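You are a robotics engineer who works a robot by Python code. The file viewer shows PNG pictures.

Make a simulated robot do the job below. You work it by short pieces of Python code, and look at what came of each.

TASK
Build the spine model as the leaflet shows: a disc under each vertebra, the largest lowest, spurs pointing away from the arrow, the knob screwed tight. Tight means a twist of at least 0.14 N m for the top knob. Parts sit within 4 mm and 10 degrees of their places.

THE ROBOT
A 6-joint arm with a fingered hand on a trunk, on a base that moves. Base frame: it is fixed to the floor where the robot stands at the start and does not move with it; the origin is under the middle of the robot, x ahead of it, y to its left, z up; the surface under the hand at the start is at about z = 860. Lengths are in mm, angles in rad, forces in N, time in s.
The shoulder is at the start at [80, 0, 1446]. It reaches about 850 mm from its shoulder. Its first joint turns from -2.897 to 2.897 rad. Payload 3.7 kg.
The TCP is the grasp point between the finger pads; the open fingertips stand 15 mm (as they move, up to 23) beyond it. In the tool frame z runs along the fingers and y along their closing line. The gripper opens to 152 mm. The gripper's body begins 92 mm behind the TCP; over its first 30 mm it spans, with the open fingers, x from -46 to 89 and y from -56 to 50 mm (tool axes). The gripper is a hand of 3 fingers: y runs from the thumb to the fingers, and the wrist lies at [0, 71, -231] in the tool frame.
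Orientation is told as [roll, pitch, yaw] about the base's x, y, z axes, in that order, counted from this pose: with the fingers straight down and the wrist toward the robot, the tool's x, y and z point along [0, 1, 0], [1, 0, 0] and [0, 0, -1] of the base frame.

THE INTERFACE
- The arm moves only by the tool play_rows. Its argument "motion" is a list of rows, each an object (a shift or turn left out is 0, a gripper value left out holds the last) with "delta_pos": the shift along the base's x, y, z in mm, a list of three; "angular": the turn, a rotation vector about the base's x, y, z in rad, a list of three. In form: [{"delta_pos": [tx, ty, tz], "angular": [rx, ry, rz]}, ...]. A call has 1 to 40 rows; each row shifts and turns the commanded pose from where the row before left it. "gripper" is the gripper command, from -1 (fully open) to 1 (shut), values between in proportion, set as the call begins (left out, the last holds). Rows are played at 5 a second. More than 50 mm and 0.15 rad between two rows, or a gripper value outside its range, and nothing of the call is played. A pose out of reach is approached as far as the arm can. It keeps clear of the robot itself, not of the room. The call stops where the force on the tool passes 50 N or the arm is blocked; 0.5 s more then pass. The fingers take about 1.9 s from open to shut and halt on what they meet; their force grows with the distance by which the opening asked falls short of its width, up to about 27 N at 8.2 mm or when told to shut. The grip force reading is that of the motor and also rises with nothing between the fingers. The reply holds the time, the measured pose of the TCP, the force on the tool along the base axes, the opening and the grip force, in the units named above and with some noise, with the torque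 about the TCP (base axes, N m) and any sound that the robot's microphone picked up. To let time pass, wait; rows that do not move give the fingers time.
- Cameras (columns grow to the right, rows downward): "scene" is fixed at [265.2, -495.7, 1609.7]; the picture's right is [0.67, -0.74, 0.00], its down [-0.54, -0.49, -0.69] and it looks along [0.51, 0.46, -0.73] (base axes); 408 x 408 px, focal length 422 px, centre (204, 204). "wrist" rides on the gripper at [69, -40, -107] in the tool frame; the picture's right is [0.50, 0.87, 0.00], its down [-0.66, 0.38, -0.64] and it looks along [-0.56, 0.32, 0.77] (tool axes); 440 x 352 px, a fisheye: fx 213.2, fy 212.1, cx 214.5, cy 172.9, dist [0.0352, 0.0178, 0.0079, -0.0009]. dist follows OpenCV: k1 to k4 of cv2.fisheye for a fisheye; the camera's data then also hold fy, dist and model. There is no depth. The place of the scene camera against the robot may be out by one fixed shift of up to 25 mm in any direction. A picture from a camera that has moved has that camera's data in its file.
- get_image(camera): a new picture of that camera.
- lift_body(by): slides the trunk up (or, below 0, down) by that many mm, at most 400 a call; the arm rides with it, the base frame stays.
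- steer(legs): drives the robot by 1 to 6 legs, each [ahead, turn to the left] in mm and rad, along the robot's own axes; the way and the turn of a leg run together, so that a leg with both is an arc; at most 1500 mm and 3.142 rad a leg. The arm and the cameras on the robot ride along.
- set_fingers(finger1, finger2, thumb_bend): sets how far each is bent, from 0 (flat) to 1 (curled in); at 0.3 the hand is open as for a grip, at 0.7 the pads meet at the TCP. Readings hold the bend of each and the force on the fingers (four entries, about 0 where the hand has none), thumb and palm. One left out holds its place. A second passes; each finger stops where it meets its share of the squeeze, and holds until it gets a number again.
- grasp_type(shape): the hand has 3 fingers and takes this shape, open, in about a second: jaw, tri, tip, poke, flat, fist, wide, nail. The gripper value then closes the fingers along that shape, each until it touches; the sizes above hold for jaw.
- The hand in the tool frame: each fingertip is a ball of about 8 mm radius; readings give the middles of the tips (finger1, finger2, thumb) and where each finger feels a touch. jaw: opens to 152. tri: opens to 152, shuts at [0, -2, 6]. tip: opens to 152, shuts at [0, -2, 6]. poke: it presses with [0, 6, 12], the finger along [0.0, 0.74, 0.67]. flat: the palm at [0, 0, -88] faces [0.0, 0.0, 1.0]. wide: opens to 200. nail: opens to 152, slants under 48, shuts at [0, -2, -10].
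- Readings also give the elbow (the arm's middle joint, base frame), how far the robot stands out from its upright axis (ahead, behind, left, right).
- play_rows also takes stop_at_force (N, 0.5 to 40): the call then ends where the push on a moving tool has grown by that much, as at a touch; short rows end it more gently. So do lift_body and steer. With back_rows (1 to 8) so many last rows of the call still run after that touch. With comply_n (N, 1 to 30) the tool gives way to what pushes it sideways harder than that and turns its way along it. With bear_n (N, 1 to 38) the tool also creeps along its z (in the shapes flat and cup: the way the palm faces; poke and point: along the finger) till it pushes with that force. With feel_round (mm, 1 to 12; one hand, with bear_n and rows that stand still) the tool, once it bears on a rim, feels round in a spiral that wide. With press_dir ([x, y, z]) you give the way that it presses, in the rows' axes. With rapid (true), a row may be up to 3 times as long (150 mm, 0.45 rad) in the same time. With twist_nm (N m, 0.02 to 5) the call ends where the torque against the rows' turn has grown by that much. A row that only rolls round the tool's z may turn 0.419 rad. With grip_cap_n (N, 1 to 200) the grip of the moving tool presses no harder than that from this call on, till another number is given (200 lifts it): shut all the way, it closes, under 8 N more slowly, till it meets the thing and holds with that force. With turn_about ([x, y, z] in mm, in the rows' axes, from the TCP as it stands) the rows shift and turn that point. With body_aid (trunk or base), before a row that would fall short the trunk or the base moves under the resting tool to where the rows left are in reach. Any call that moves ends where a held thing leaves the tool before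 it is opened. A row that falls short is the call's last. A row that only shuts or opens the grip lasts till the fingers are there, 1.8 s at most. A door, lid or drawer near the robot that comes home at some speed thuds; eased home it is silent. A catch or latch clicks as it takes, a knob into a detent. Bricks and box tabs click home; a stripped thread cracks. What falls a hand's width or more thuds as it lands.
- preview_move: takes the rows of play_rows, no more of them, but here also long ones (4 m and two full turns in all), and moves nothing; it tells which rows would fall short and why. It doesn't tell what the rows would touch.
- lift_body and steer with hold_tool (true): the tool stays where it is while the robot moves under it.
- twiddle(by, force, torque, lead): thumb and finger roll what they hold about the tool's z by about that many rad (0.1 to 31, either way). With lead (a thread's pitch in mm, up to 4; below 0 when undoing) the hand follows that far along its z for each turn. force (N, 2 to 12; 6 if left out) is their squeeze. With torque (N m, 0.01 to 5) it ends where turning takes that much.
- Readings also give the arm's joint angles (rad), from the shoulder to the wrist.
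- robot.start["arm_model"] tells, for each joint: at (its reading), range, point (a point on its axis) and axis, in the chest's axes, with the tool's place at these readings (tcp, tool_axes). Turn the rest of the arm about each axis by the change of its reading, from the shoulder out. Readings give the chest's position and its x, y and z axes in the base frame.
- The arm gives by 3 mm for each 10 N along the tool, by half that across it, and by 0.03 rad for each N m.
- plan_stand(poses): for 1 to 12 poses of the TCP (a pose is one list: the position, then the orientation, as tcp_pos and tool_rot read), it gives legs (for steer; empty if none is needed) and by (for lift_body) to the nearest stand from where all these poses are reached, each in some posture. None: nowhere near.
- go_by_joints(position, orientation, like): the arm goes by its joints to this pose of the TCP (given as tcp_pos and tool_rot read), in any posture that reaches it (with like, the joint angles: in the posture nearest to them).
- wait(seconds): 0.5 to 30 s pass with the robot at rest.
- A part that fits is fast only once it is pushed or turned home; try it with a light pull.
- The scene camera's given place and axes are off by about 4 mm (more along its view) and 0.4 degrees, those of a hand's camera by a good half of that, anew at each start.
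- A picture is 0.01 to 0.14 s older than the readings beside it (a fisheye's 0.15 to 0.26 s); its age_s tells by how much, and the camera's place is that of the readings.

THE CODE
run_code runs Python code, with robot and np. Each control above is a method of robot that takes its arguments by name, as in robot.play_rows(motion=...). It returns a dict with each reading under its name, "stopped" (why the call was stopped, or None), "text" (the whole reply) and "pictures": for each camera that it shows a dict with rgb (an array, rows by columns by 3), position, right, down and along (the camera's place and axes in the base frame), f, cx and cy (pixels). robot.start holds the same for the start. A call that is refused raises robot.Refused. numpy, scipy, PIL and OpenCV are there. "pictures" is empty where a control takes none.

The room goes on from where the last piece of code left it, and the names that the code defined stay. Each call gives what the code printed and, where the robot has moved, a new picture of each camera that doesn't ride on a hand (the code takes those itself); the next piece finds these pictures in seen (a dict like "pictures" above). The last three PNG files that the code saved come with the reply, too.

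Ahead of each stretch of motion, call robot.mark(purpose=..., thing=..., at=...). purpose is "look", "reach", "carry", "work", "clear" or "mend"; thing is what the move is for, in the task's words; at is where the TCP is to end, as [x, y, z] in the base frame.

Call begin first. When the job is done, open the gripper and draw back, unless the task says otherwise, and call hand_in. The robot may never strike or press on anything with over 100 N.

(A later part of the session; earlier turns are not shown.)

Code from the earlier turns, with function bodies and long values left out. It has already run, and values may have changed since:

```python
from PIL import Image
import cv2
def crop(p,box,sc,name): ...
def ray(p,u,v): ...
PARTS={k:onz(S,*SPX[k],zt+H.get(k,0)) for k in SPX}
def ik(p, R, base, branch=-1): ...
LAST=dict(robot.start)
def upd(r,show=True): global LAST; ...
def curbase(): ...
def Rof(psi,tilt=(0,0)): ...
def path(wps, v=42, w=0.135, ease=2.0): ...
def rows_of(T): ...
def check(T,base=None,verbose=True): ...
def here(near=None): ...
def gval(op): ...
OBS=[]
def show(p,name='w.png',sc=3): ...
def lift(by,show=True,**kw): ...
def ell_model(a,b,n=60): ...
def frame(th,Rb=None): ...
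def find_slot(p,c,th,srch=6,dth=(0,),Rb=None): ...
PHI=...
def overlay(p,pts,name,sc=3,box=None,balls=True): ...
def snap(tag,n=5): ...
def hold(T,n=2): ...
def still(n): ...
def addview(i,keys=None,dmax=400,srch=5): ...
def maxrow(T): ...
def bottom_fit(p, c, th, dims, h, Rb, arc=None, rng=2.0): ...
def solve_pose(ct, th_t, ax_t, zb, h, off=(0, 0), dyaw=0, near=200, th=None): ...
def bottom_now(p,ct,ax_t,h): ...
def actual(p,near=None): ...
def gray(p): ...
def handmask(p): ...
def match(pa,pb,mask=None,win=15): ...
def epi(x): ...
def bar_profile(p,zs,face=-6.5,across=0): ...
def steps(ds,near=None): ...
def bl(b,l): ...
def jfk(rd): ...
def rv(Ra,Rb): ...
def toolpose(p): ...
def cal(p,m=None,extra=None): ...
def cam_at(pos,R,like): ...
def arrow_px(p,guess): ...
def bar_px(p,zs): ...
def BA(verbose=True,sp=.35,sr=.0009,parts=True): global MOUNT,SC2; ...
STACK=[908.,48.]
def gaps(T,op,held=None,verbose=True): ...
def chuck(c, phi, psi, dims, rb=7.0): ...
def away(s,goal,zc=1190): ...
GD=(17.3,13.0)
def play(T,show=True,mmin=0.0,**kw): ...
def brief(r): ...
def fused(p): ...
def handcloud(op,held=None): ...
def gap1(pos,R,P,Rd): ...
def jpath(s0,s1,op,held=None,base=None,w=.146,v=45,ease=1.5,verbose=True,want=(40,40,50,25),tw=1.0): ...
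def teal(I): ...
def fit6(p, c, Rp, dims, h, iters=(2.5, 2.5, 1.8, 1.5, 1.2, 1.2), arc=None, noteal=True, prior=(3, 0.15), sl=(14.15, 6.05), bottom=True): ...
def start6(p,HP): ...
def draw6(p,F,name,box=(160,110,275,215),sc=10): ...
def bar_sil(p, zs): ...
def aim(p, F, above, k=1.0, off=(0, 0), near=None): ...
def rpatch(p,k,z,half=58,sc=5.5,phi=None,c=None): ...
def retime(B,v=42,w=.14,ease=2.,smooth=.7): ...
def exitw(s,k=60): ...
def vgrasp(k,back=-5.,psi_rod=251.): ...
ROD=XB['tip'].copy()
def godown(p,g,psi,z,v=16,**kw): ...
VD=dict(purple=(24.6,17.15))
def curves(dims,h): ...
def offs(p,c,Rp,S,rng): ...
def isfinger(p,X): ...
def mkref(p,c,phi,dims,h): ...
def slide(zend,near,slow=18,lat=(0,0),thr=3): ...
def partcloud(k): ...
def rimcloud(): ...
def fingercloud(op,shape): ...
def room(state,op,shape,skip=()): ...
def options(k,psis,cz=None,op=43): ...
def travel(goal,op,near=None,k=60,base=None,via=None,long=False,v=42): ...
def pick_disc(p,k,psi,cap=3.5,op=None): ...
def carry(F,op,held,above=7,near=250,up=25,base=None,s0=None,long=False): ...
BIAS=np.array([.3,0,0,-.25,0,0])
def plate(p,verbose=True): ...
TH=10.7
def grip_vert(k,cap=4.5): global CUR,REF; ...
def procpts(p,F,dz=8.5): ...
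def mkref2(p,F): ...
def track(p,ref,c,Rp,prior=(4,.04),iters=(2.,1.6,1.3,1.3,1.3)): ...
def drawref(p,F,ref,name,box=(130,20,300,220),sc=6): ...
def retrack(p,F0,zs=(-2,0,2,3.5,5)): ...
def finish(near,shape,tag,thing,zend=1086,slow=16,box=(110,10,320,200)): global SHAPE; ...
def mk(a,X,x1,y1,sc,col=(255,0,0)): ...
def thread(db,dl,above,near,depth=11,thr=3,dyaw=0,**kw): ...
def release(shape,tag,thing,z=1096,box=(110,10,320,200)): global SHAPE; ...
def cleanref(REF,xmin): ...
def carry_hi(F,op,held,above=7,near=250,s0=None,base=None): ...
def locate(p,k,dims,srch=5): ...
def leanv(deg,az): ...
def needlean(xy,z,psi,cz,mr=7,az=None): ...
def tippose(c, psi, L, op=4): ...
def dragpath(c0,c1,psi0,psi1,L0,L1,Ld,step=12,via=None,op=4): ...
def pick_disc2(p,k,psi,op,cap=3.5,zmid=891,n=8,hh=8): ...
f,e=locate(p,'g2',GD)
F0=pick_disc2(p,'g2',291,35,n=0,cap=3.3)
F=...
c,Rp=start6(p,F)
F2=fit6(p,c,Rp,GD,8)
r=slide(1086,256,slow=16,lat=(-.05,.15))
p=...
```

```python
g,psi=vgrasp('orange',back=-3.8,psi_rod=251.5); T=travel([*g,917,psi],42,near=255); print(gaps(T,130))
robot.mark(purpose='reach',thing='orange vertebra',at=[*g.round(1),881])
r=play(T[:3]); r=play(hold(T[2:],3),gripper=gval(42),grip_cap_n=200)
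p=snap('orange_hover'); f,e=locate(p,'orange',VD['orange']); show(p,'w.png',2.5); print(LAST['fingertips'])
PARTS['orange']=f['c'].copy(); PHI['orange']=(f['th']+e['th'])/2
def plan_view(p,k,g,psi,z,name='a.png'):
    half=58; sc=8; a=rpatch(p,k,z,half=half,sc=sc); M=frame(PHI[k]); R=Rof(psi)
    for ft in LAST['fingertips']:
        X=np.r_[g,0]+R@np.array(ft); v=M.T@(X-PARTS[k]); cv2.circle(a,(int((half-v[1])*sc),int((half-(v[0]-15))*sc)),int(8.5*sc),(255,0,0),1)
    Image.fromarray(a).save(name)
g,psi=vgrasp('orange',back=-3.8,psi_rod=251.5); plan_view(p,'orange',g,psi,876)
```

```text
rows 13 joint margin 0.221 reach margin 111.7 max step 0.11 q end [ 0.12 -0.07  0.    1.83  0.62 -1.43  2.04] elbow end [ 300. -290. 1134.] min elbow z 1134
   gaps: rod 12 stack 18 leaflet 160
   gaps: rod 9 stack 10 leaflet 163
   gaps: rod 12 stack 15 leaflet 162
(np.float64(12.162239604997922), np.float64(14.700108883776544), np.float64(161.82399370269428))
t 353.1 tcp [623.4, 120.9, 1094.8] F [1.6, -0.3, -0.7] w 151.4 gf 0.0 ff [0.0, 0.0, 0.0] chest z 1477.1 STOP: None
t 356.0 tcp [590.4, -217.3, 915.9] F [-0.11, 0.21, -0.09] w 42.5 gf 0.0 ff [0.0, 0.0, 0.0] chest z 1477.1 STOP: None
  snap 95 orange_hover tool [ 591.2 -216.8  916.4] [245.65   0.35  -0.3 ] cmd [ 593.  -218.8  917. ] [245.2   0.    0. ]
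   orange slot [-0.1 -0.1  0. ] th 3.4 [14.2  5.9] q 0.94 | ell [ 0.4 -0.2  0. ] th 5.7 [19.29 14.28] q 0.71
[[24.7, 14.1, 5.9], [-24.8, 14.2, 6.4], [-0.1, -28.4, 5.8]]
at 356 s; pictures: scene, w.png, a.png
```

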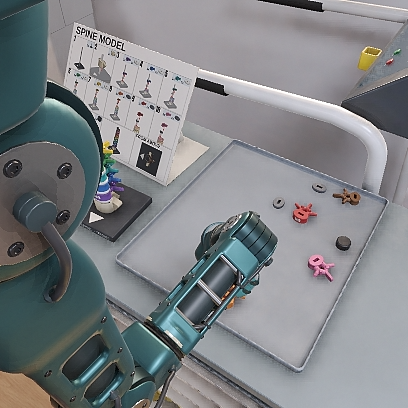

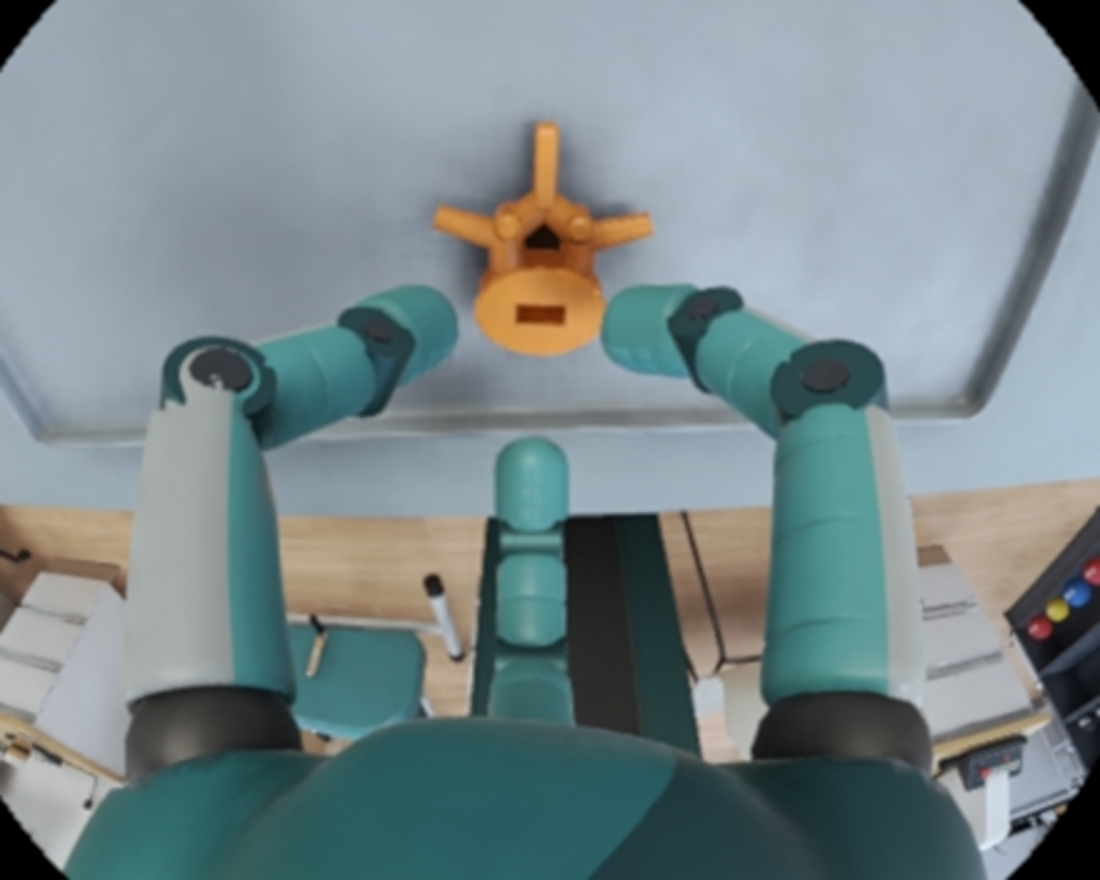

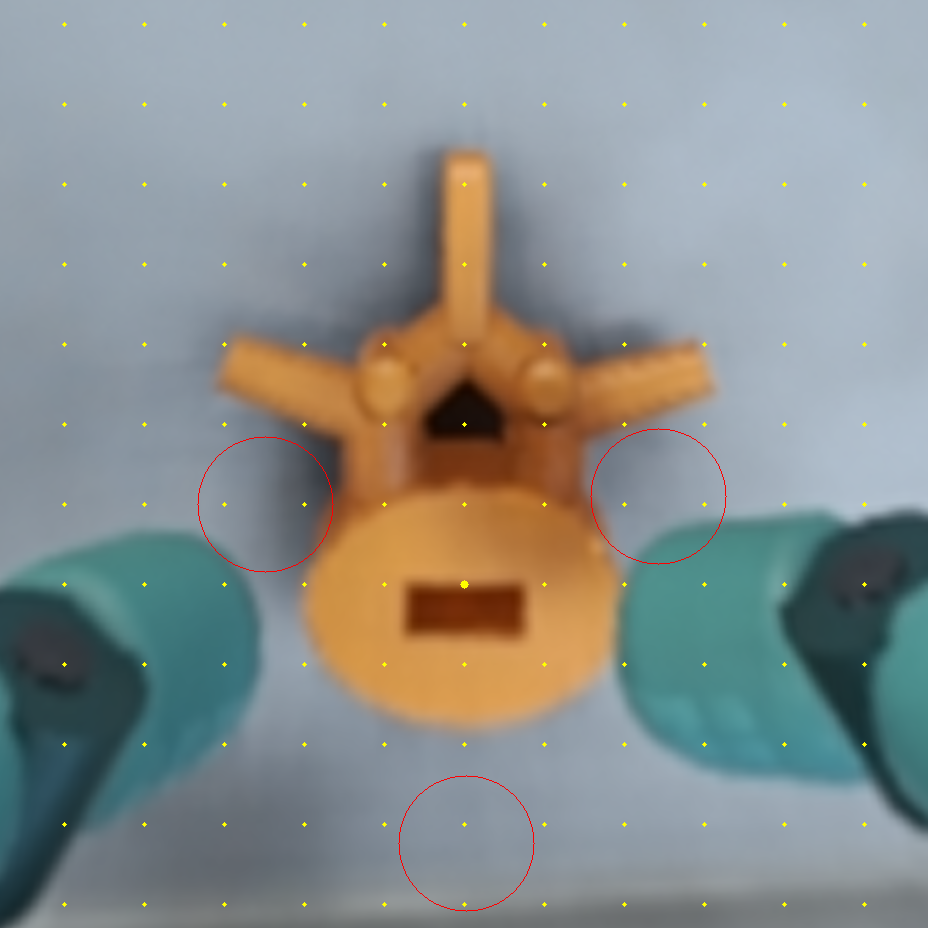

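```python
VD['orange']=(19.2,14.2); PHI['orange']=4.1
g,psi=vgrasp('orange',back=-3.6,psi_rod=251.5); r=godown(p,g,psi,881.3,stop_at_force=3,gripper=gval(45.5))
if r['stopped'] is None:
    q,F0=grip_vert('orange',cap=3.3); REF=mkref2(q,F0); cleanref(REF,VD['orange'][1]+7); drawref(q,F0,REF,'a.png')
    if 24<LAST['grip_width']<36 and abs(F0['th']-119)<3:
        G=dict(F0); G['ct']=np.r_[F0['ct'][:2],3.]; G['ax']=np.array([0,0,1.])
        T=carry(G,32,(25,22),above=6,near=250); print(T[-1].round(1))
        robot.mark(purpose='carry',thing='orange vertebra',at=[float(T[-1,0]),float(T[-1,1]),1086])
        r=play(hold(T,3))
        p=snap('orange_over'); F=retrack(p,F0); drawref(p,F,REF,'b.png'); bottom_now(p,F['ct'],F['ax'],F['h']); plate(p)
```

```text
t 357.8 tcp [593.1, -217.2, 881.4] F [-0.1, -0.2, 0.4] w 46.3 gf 0.1 ff [0.0, 0.6, 0.0] chest z 1477.1 STOP: None
   | touch: [-, [-38.0, 21.9, 4.0], -]
t 359.8 tcp [592.7, -217.3, 881.2] F [-0.09, 0.26, 0.26] w 29.8 gf 2.9 ff [2.5, 2.1, 2.8] chest z 1477.1 STOP: None
   | touch: [[16.8, 10.1, 6.3], [-10.4, 7.2, 6.0], [-1.7, -17.4, 6.0]]
[[22.9, 13.4, 5.7], [-15.9, 9.9, 6.3], [0.6, -24.3, 5.4]]
  snap 96 orange_grip tool [ 593.5 -218.3  881.6] [244.59  -0.     0.04] cmd [ 594.3 -220.3  881.9] [244.45  -0.25   0.21]
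   moved [-1.4 -0.9  0. ] 0.7 [14.24  6.22]
   in hand [ 2.09  0.39 -0.66] 120.2
   ref {'slot': 26, 'top': 57, 'bot': 65}
rows 15 joint margin 0.067 reach margin 138.4 max step 0.13 q end [-0.78  0.76  0.    1.63  0.19 -1.71  2.93] elbow end [ 445.  -82. 1253.] min elbow z 1134
   gaps: rod 12 stack 82 leaflet 261
    [39.556  0.012] max tilt 0
[ 592.6  148.2 1188.6  250.3    0.     0. ]
t 363.9 tcp [593.5, 149.5, 1188.8] F [-0.12, -0.21, -0.48] w 30.0 gf 2.8 ff [2.6, 2.6, 2.4] chest z 1477.1 STOP: None
   | touch: [[16.6, 11.4, 6.1], [-9.5, 6.9, 5.4], [-0.4, -18.5, 6.5]]
  snap 97 orange_over tool [ 593.2  149.7 1188.5] [250.32   0.33  -0.35] cmd [ 592.6  148.2 1188.6] [250.26   0.     0.  ]
   start z 0 off 0.38
   track ct [ 2.3   0.25 -0.75] lean [-0.4  0.1] th 120.4 {'slot': (26, 0.95), 'top': (57, 0.76), 'bot': (65, 0.8)}
   underside: back 1.14 left -0.03 above tip 9.7 | bore leans back 0.04 left 0.38 deg
   plate back 1.12 left -0.52 turn -0.27 grow -0.27 [10, 14, 19, 26]
at 364 s; pictures: scene, a.png, b.png
```

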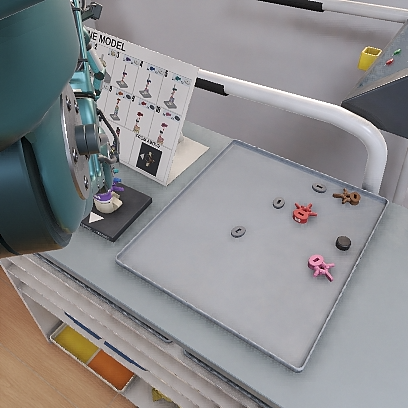

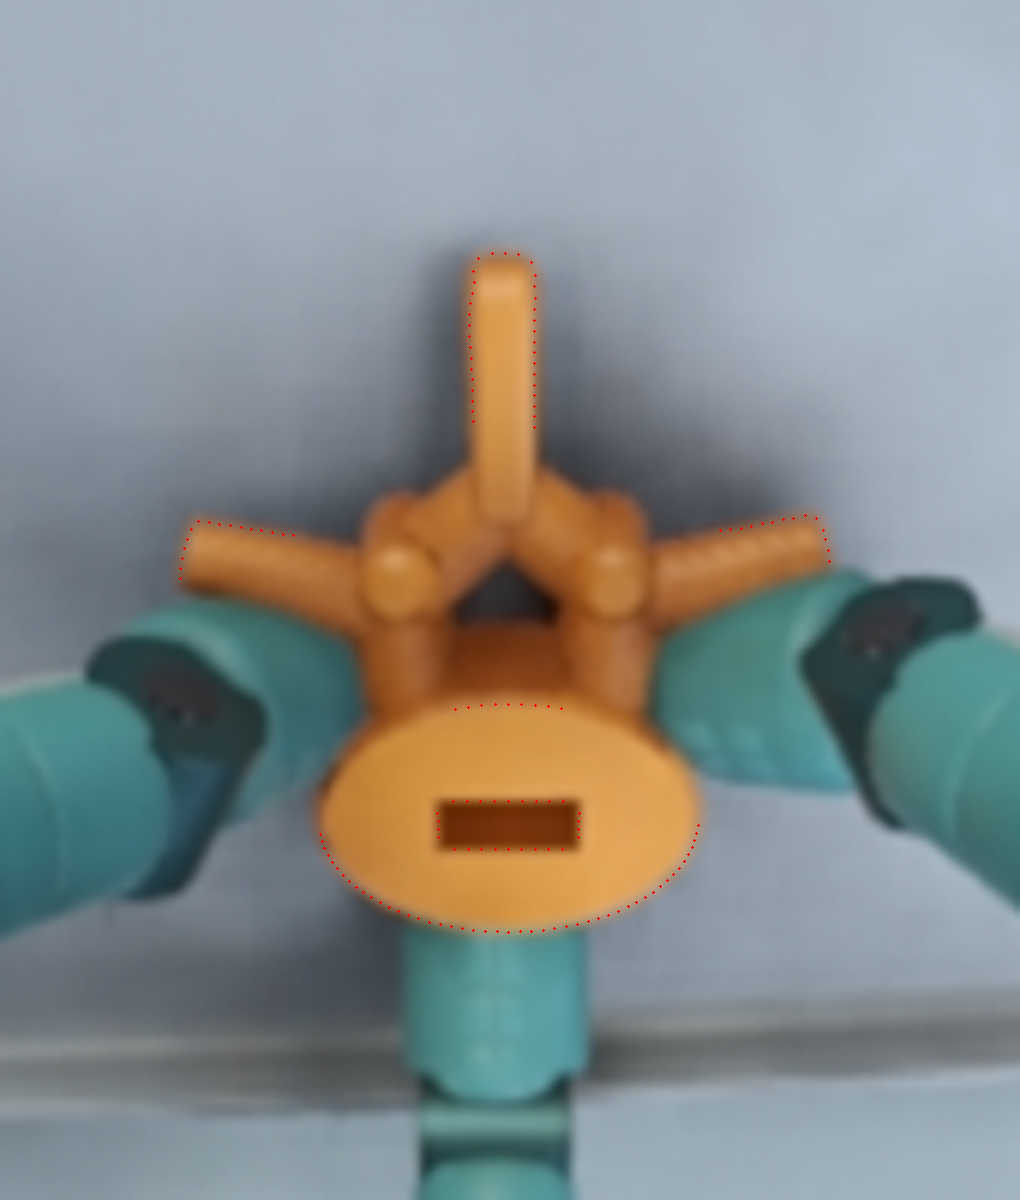

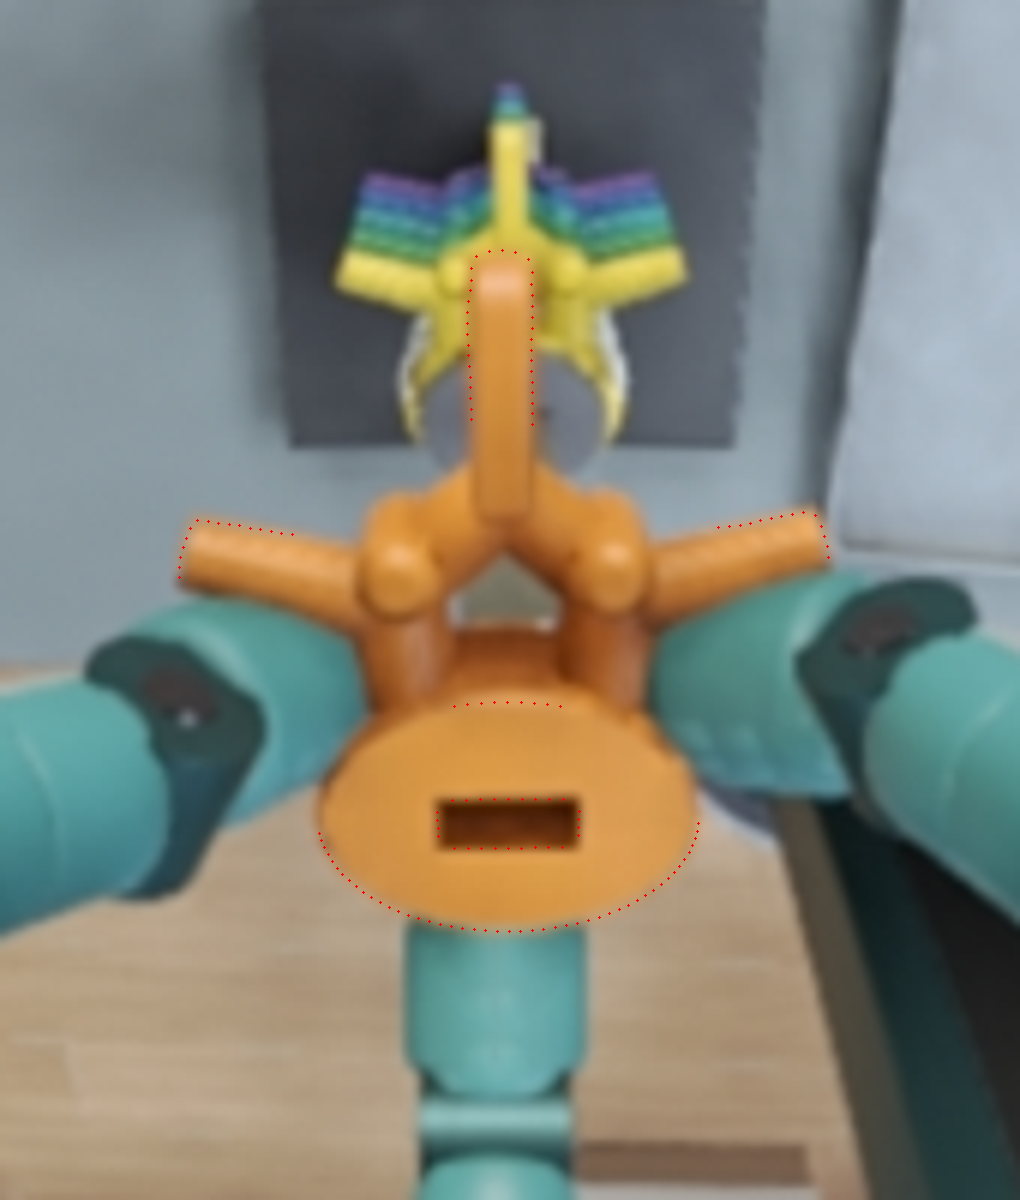

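```python
r=thread(-.7,-.2,9.7,250)
p=snap('orange_in'); F2=retrack(p,F); drawref(p,F2,REF,'b.png'); bottom_now(p,F2['ct'],F2['ax'],F2['h']); plate(p)
```

```text
t 366.6 tcp [590.7, 149.4, 1165.8] F [-0.01, 0.12, 0.47] w 30.9 gf 3.1 ff [3.0, 2.8, 2.5] chest z 1477.1 STOP: None
   | touch: [[17.1, 10.6, 5.8], [-9.1, 6.5, 5.9], [-0.9, -18.1, 5.9]]
  snap 98 orange_in tool [ 591.7  149.8 1166.2] [250.32   0.32  -0.38] cmd [ 592.   147.9 1166.7] [250.26   0.     0.  ]
   start z 0 off 0.70
   track ct [ 2.32  0.25 -0.92] lean [ 0.5 -0. ] th 120.6 {'slot': (26, 0.97), 'top': (57, 0.8), 'bot': (65, 0.76)}
   underside: back -0.06 left 0.24 above tip -12.4 | bore leans back 0.89 left -0.00 deg
   plate back -1.18 left 0.22 turn -0.60 grow -0.54 [26, 13, 21, 26]
at 367 s; pictures: scene, b.png
```

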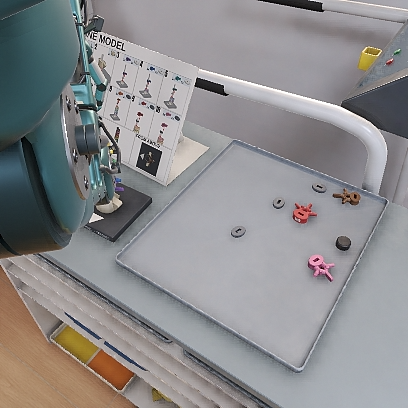

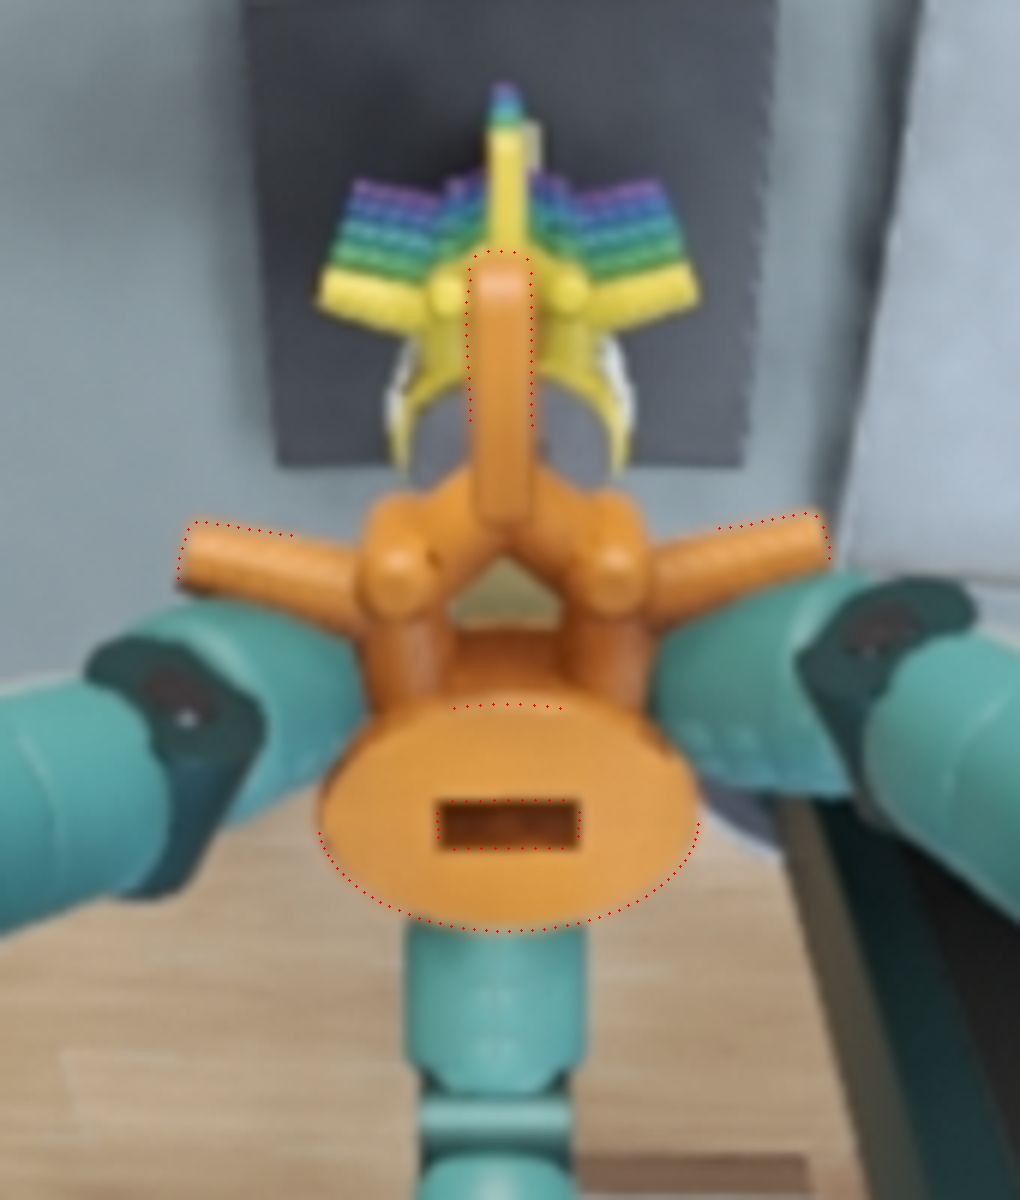

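```python
r=play(steps([[*bl(.55,0),0],[0,0,-1.5],[0,0,-2],[0,0,-2.5],[0,0,-3],[0,0,-3.5],[0,0,-3.5]],250),stop_at_force=3)
if r['stopped'] is None:
    r=slide(1085,250,slow=0)
    if r['stopped'] is None:
        p=release('nail','orange_rel','orange vertebra'); STACK[0]=1078; plate(p)
        for cz in (1477,1400,1340,1280,1220):
            print(cz); options('g1',(310,320,330,340) if cz in(1400,1340) else (204,208,212),cz,op=35)
            if cz<1300: options('g3',(200,205,210,215),cz,op=35)
```

```text
t 368.5 tcp [593.1, 150.6, 1150.3] F [-0.6, 0.7, -0.7] w 30.8 gf 3.1 ff [2.8, 2.8, 2.5] chest z 1477.1 STOP: None
   | touch: [[16.9, 11.3, 6.3], [-10.3, 6.3, 6.0], [-1.2, -17.0, 6.2]]
t 370.4 tcp [593.2, 150.5, 1084.2] F [-0.2, 0.1, -0.4] w 30.9 gf 2.9 ff [2.5, 2.7, 2.3] chest z 1477.1 STOP: None
   | touch: [[16.1, 11.2, 6.0], [-9.8, 7.1, 6.4], [-1.7, -17.1, 5.4]]
t 371.3 tcp [593.3, 150.6, 1084.3] F [-0.7, -0.1, -0.6] w 141.8 gf 0.0 ff [0.0, 0.1, 0.0] chest z 1477.1 STOP: None
heard None
  snap 99 orange_rel tool [ 592.9  150.6 1084.7] [250.35   0.3   -0.35] cmd [ 592.5  148.  1085. ] [250.26   0.     0.  ]
   plate back -2.16 left 0.27 turn 0.09 grow -0.04 [27, 0, 16, 20]
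1477
204 rod yaw 316 r 22.3 margin 0.00 -0.02 reach 37 {}
208 rod yaw 320 r 22.3 margin 0.13 0.08 reach 37 {}
212 rod yaw 324 r 22.3 margin 0.25 0.19 reach 37 {}
1400
310 rod yaw 242 r 22.3 margin 0.33 0.14 reach 1 {}
320 rod yaw 252 r 22.3 margin 0.20 0.10 reach -7 {}
330 rod yaw 262 r 22.3 margin 0.20 0.08 reach -14 {}
340 rod yaw 272 r 22.3 margin 0.20 0.10 reach -20 {}
1340
310 rod yaw 242 r 22.3 margin 0.09 -0.04 reach 29 {}
320 rod yaw 252 r 22.3 margin 0.04 -0.11 reach 21 {}
330 rod yaw 262 r 22.3 margin -0.00 -0.17 reach 14 {}
340 rod yaw 272 r 22.3 margin -0.02 -0.22 reach 8 {}
1280
204 rod yaw 316 r 22.3 margin -0.06 -0.07 reach 146 {}
208 rod yaw 320 r 22.3 margin 0.01 -0.01 reach 146 {}
212 rod yaw 324 r 22.3 margin 0.08 0.06 reach 145 {}
200 rod yaw 286 r 22.2 margin 0.00 -0.01 reach 26 {'red': -8.7}
205 rod yaw 291 r 22.3 margin 0.12 0.09 reach 26 {'red': -8.9}
210 rod yaw 296 r 22.3 margin 0.23 0.19 reach 25 {'red': -7.6}
215 rod yaw 301 r 22.3 margin 0.34 0.29 reach 23 {'red': -5.0}
1220
204 rod yaw 316 r 22.3 margin -0.07 -0.08 reach 167 {}
208 rod yaw 320 r 22.3 margin -0.01 -0.03 reach 167 {}
212 rod yaw 324 r 22.3 margin 0.05 0.03 reach 166 {}
200 rod yaw 286 r 22.2 margin -0.02 -0.03 reach 43 {'red': -8.7}
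205 rod yaw 291 r 22.3 margin 0.08 0.06 reach 42 {'red': -8.9}
210 rod yaw 296 r 22.3 margin 0.18 0.15 reach 41 {'red': -7.6}
215 rod yaw 301 r 22.3 margin 0.28 0.24 reach 39 {'red': -5.0}
at 371 s; pictures: scene, b.png
```

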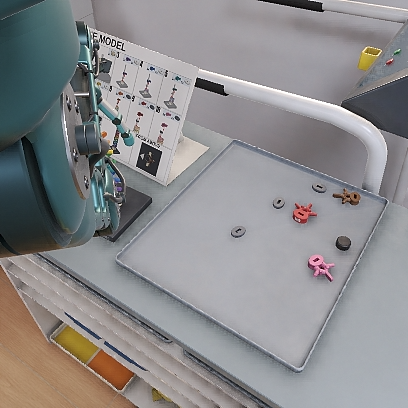

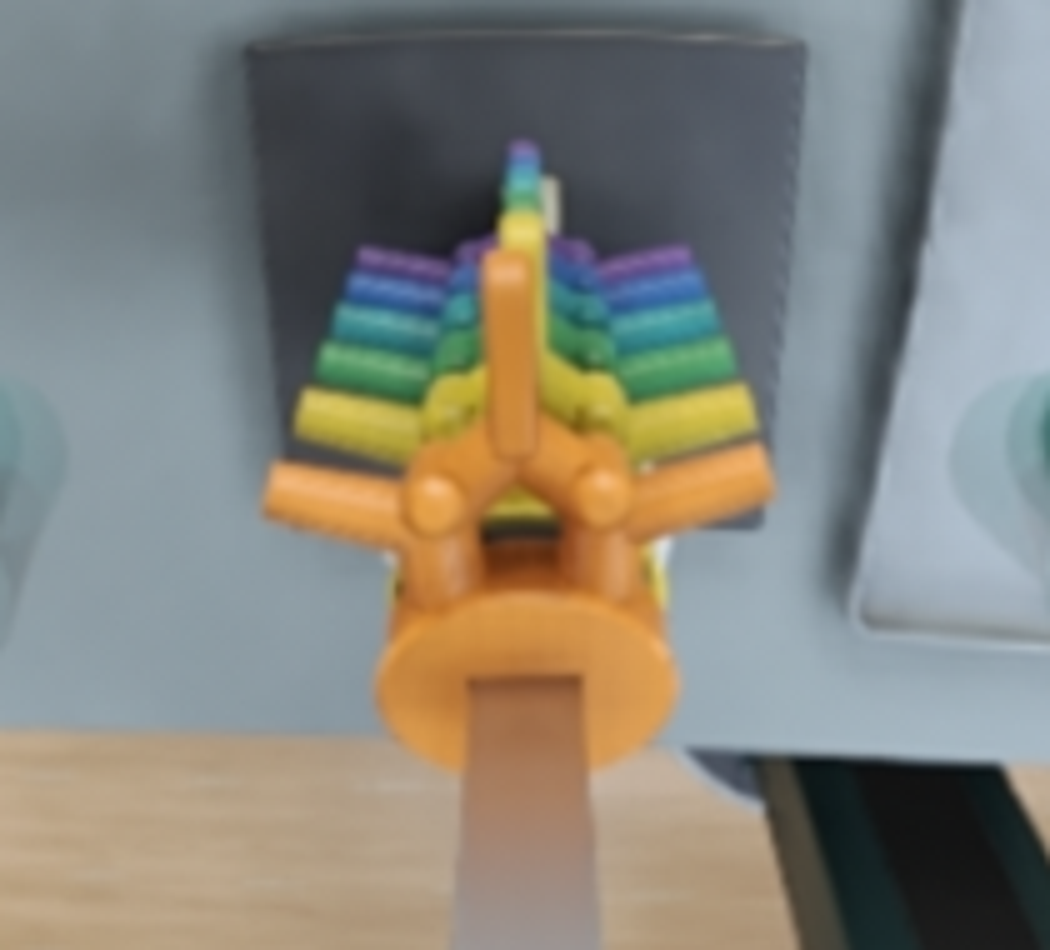

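```python
def topz(p,uv):
    d=ray(p,*uv); n=frame(TH)[:,0]; t=((np.r_[ROD[:2],0]+n*2.9-p['position'])@n)/(d@n); return p['position']+d*t
print(topz(p,(110+525/5-.5,10+679/5-.5)))
for cz in (1160,1180,1200): print(cz,needlean(PARTS['g4'][:2]-[2,0],889,207,cz))
for xy in ([880,-60],[860,-60],[840,-60]):
    print(xy,np.array([(lambda o:[o[1],o[2],o[3][2]])(ik([*xy,z],Rof(ps_),(*curbase()[:3],1190))) for z in (863,903) for ps_ in (225,250,270)]).round(2).tolist())
```

```text
[ 596.89411259  149.83218346 1075.34148154]
1160 (np.float64(15.0), np.float64(0.37), 1074)
1180 (np.float64(16.0), np.float64(0.4), 1081)
1200 (np.float64(17.0), np.float64(0.43), 1090)
[880, -60] [[0.32, 29.14, 1044.16], [0.56, 9.62, 1082.7], [0.2, -12.25, 1136.64], [0.29, 34.46, 1058.35], [0.58, 14.76, 1092.34], [0.2, -7.29, 1158.54]]
[860, -60] [[0.28, 47.81, 1019.3], [0.56, 28.55, 1045.07], [0.5, 6.8, 1091.09], [0.25, 53.3, 1034.96], [0.48, 33.86, 1059.19], [0.4, 11.92, 1098.96]]
[840, -60] [[0.25, 66.38, 999.58], [0.48, 47.41, 1019.77], [0.38, 25.78, 1049.48], [0.22, 72.07, 1016.02], [0.4, 52.9, 1035.4], [0.3, 31.07, 1063.26]]
at 371 s; pictures: none, as the robot has not moved
```

```python
STACK[0]=1077
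r=upd(robot.grasp_type(shape='jaw')); SHAPE='jaw'
dz=1190-LAST['chest position'][2]; c4=PARTS['g4']+[1.,.6,0]
hov=tippose(c4+[0,0,28],207,17); goal=hov-[0,0,dz,0,0,0]; s=here(250); a=np.radians(s[3]+60); d=np.array([np.cos(a),np.sin(a)])
B=np.vstack([s,[*(s[:2]+d*14),s[2]+14,*s[3:]],[*(s[:2]+d*50),s[2]+38,*s[3:]],[*(s[:2]+d*100),s[2]+58,s[3]-3,0,0],[830,-70,goal[2]-10,226,*goal[4:]*.4],goal])
T=retime(B,w=.14,v=45,smooth=.6); check(T); gaps(T[:6],145); gaps(T[3:],60); print(T.round(0))
pv=robot.preview_move(motion=rows_of(np.vstack([T,T[-1]-[0,0,29,0,0,0]]))); print(pv['text']); assert 'every row' in pv['text']
robot.mark(purpose='reach',thing='grey disc',at=[*hov[:2].round(1),889])
r=play(T[:4]); r=play(T[3:],gripper=gval(4),grip_cap_n=200)
r=lift(dz); upd(robot.wait(seconds=.5)); print(LAST['fingertips'])
p=snap('g4_drag_hover'); show(p,'w.png',2.5)
E_,_=ell_model(*GD,n=40); overlay(p,[*(PARTS['g4']+E_@frame(PHI['g4']).T)],'a.png',8,(160,75,280,175),False); addview(len(OBS)-1)
```

```text
t 372.4 tcp [593.2, 150.5, 1084.3] F [0.0, -0.4, -0.2] w 151.1 gf 0.0 ff [0.0, 0.0, 0.0] chest z 1477.1 STOP: None
rows 15 joint margin 0.123 reach margin 11.8 max step 0.20 q end [ 0.07  1.17  0.    0.63  0.44 -0.9   2.63] elbow end [ 616. -268. 1377.] min elbow z 1215
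   gaps: rod 11 stack 10 leaflet 150
   gaps: rod 44 stack 38 leaflet 157
[[ 593.  148. 1085.  250.    0.    0.]
 [ 598.  142. 1092.  250.    0.   -0.]
 [ 614.  122. 1111.  250.    0.   -0.]
 [ 639.   94. 1130.  249.    0.   -0.]
 [ 667.   65. 1145.  246.    0.   -0.]
 [ 698.   38. 1155.  242.    1.   -1.]
 [ 730.   12. 1164.  238.    1.   -3.]
 [ 762.  -14. 1173.  234.    2.   -4.]
 [ 794.  -40. 1183.  230.    2.   -5.]
 [ 826.  -66. 1191.  227.    3.   -6.]
 [ 860.  -91. 1195.  223.    4.   -8.]
 [ 895. -116. 1197.  219.    5.  -10.]
 [ 929. -140. 1199.  215.    6.  -11.]
 [ 964. -165. 1201.  211.    7.  -13.]
 [ 990. -183. 1203.  208.    7.  -15.]
 [ 999. -189. 1203.  207.    8.  -15.]]
every row is in reach
fingertips at the last pose, as now bent (base frame): [[998.0, -270.0, 1155.0], [931.0, -140.0, 1155.0], [1071.0, -150.0, 1192.0]]
t 373.4 tcp [638.4, 95.2, 1128.6] F [-0.2, 0.4, 0.0] w 151.0 gf 0.1 ff [0.0, 0.0, 0.0] chest z 1476.9 STOP: None
t 376.3 tcp [999.0, -187.9, 1204.1] F [-0.3, -0.6, 0.1] w 82.3 gf 0.0 ff [0.0, 0.0, 0.0] chest z 1476.7 STOP: None
t 380.6 tcp [999.5, -187.4, 917.1] F [0.2, 0.5, -0.3] w 4.7 gf 0.0 ff [0.0, 0.0, 0.1] chest z 1191.2 STOP: None
t 381.1 tcp [998.7, -186.7, 915.3] F [-0.16, -0.11, 0.02] w 4.7 gf 0.1 ff [0.0, 0.0, 0.0] chest z 1191.2 STOP: None
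[[8.4, 4.5, 6.3], [-9.2, 5.6, 5.9], [0.7, -9.7, 6.3]]
  snap 100 g4_drag_hover tool [ 998.5 -187.2  916.2] [207.13   7.74 -15.5 ] cmd [ 998.7 -188.9  916. ] [207.     7.72 -15.15]
    100 pink [-0.1  0.4  0. ] -106.2 [13.6  5.7] 0.79 287
    100 brown [-0.2 -0.5  0. ] 114.9 [14.2  6.1] 0.98 152
    100 g3 [0.1 0.9 0. ] 102.8 [13.7  5.7] 0.8 234
at 381 s; pictures: scene, w.png, a.png
```

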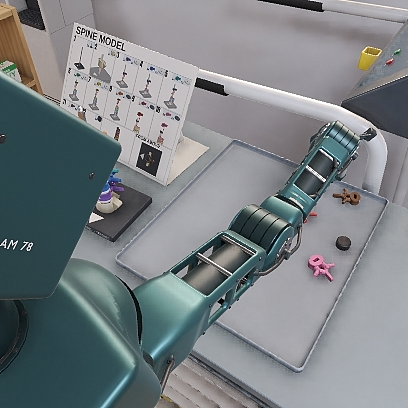

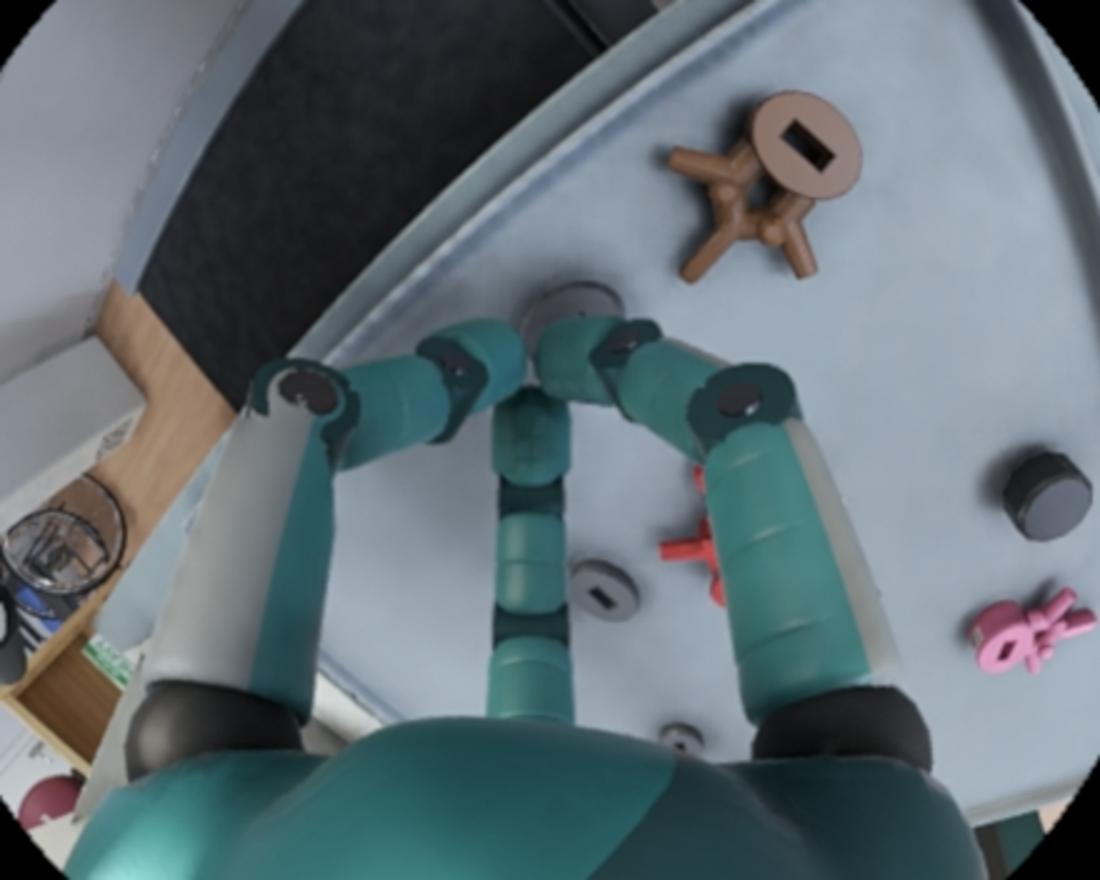

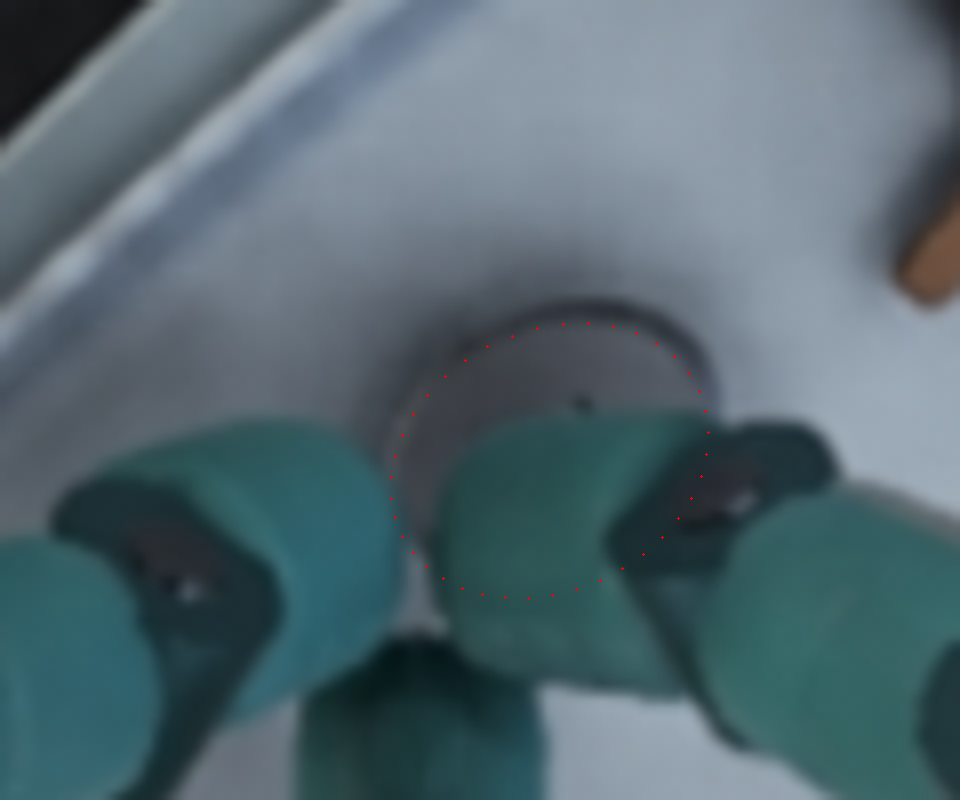

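```python
act=actual(p,207); off=here(207)-act; c4=PARTS['g4']+[2.2,-.3,0]
tgt=tippose(c4+[0,0,2.6],207,17)+off*[1,1,1,0,0,0]
s=here(207); T=np.array([s,s+(tgt-s)*.25,s+(tgt-s)*.6,s+(tgt-s)*.85,tgt]); r=play(T,stop_at_force=3)
r=play(still(5),bear_n=3.5,press_dir=[0,0,-1]); print(r['fingertips'])
D=dragpath(c4,[858,-58],207,222,17,3.5,150,step=13,via=[958,-125]); D+=here(207)-D[0]; check(D); print(D[-1].round(1),np.linalg.norm(D[:,:2]-PARTS['g3'][:2],axis=1).min())
if sum(r['finger forces'][:2])>1.5:
    robot.mark(purpose='carry',thing='grey disc',at=D[-1,:3].round(1).tolist())
    r=play(D,bear_n=3.5,press_dir=[0,0,-1])
q=snap('g4_drag2'); crop(q,(130,60,300,220),6,'a.png')
```

```text
t 382.8 tcp [999.4, -188.7, 891.1] F [0.6, 0.5, -0.7] w 4.7 gf 0.1 ff [0.0, 0.1, 0.0] chest z 1191.2 STOP: None
t 384.0 tcp [999.4, -188.9, 890.5] F [-0.39, 0.16, 2.18] w 4.8 gf 0.0 ff [0.3, 2.4, 0.0] chest z 1190.9 STOP: None
   | touch: [-, [-3.4, 8.3, 15.7], -]
[[8.8, 4.9, 5.2], [-7.3, 4.8, 4.8], [0.4, -9.8, 5.9]]
rows 18 joint margin 0.210 reach margin 5.1 max step 0.08 q end [-0.19  0.92  0.    1.18  0.28 -1.39  2.79] elbow end [ 565. -196. 1013.] min elbow z 1013
[857.9 -60.  889.6 222.    2.3  -2.6] 57.76322691460278
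t 388.1 tcp [856.7, -58.5, 890.1] F [0.6, 0.6, 2.7] w 5.4 gf 0.0 ff [0.0, 2.6, 0.1] chest z 1190.9 STOP: None
   | touch: [-, [-5.6, 8.6, 16.0], -]
  snap 101 g4_drag2 tool [856.5 -58.9 889.2] [222.22   2.29  -2.95] cmd [857.9 -60.  889.9] [222.     2.34  -2.6 ]
at 388 s; pictures: scene, a.png
```

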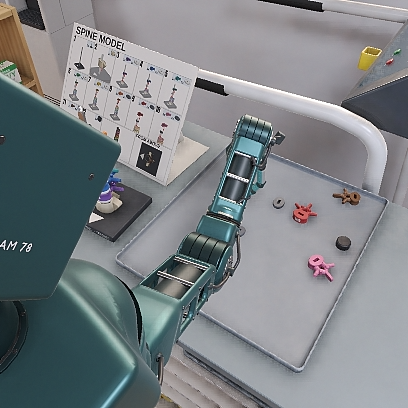

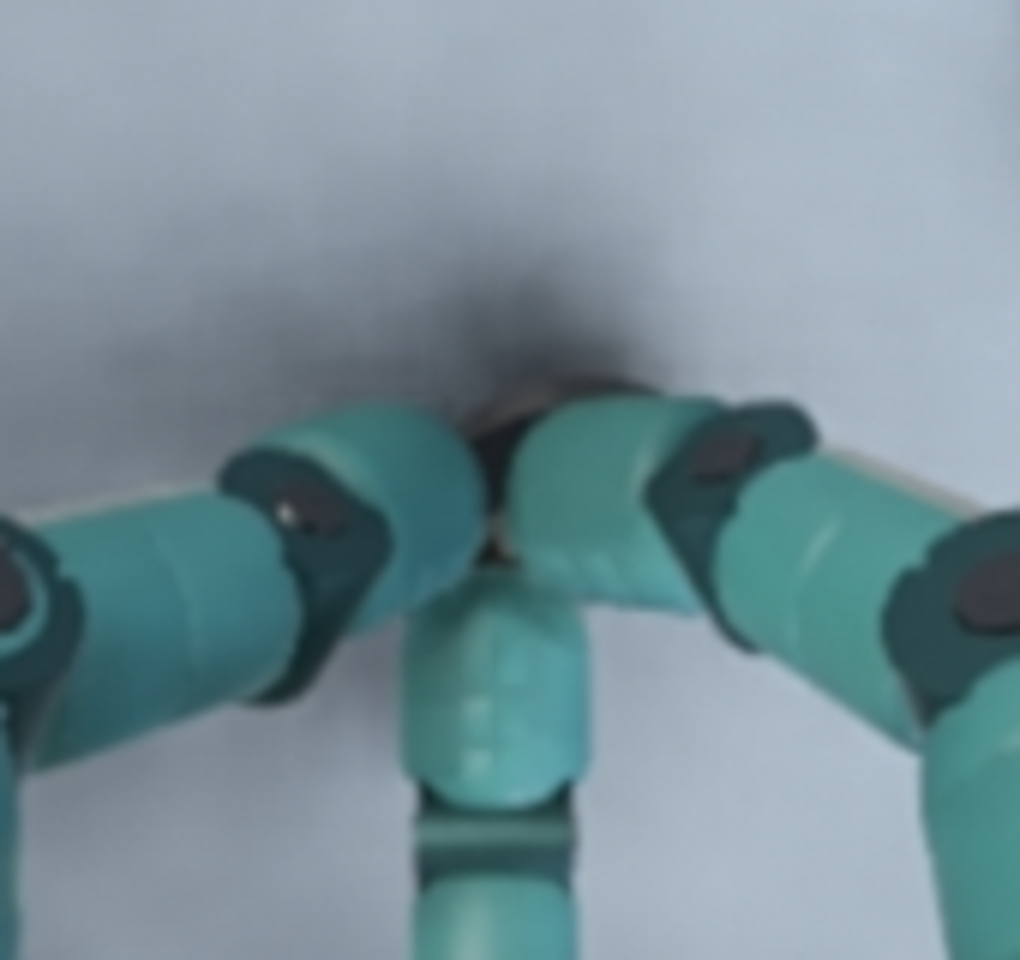

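```python
s=here(222); goal=np.array([855,-62,904,258,0,0.])
robot.mark(purpose='reach',thing='grey disc',at=[855,-62,863])
T=path([s,s+[0,0,7,3,0,0],goal],v=20,w=.14,ease=1.2); r=play(T)
r=upd(robot.grasp_type(shape='nail')); SHAPE='nail'
p=snap('g4_hover'); PARTS['g4']=np.array([855,-62,872.7])
f=find_slot(p,PARTS['g4'],15,9,range(-30,31,5)); PARTS['g4']=f['c'].copy(); PHI['g4']=f['th']; f,e=locate(p,'g4',GD); show(p,'w.png',2.5); print(PARTS['g4'],PHI['g4'])
options('g4',range(246,276,4),op=35)
```

```text
t 389.9 tcp [853.9, -59.2, 902.8] F [-0.5, 0.0, 0.8] w 5.4 gf 0.0 ff [0.1, 0.1, 0.0] chest z 1191.2 STOP: None
t 390.8 tcp [854.1, -59.3, 903.0] F [0.4, 0.6, -0.2] w 142.9 gf 0.1 ff [0.0, 0.1, 0.0] chest z 1191.3 STOP: None
  snap 102 g4_hover tool [854.4 -60.  902.5] [258.44   0.52  -0.34] cmd [855. -62. 904.] [258.   0.  -0.]
   g4 slot [0. 0. 0.] th 12.8 [14.2  6.1] q 0.89 | ell [ 0.2 -0.2  0. ] th 13.3 [17.56 13.08] q 0.76
[853.42120283 -62.48862215 872.7       ] 12.777570070618417
246 rod yaw 244 r 22.3 margin 0.56 0.46 reach 37 {}
250 rod yaw 248 r 22.3 margin 0.54 0.45 reach 33 {}
254 rod yaw 252 r 22.3 margin 0.52 0.43 reach 29 {}
258 rod yaw 256 r 22.3 margin 0.51 0.41 reach 25 {}
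262 rod yaw 260 r 22.3 margin 0.49 0.40 reach 20 {}
266 rod yaw 264 r 22.3 margin 0.47 0.38 reach 16 {}
270 rod yaw 268 r 22.3 margin 0.46 0.36 reach 12 {}
274 rod yaw 272 r 22.2 margin 0.45 0.35 reach 7 {}
at 391 s; pictures: scene, w.png
```

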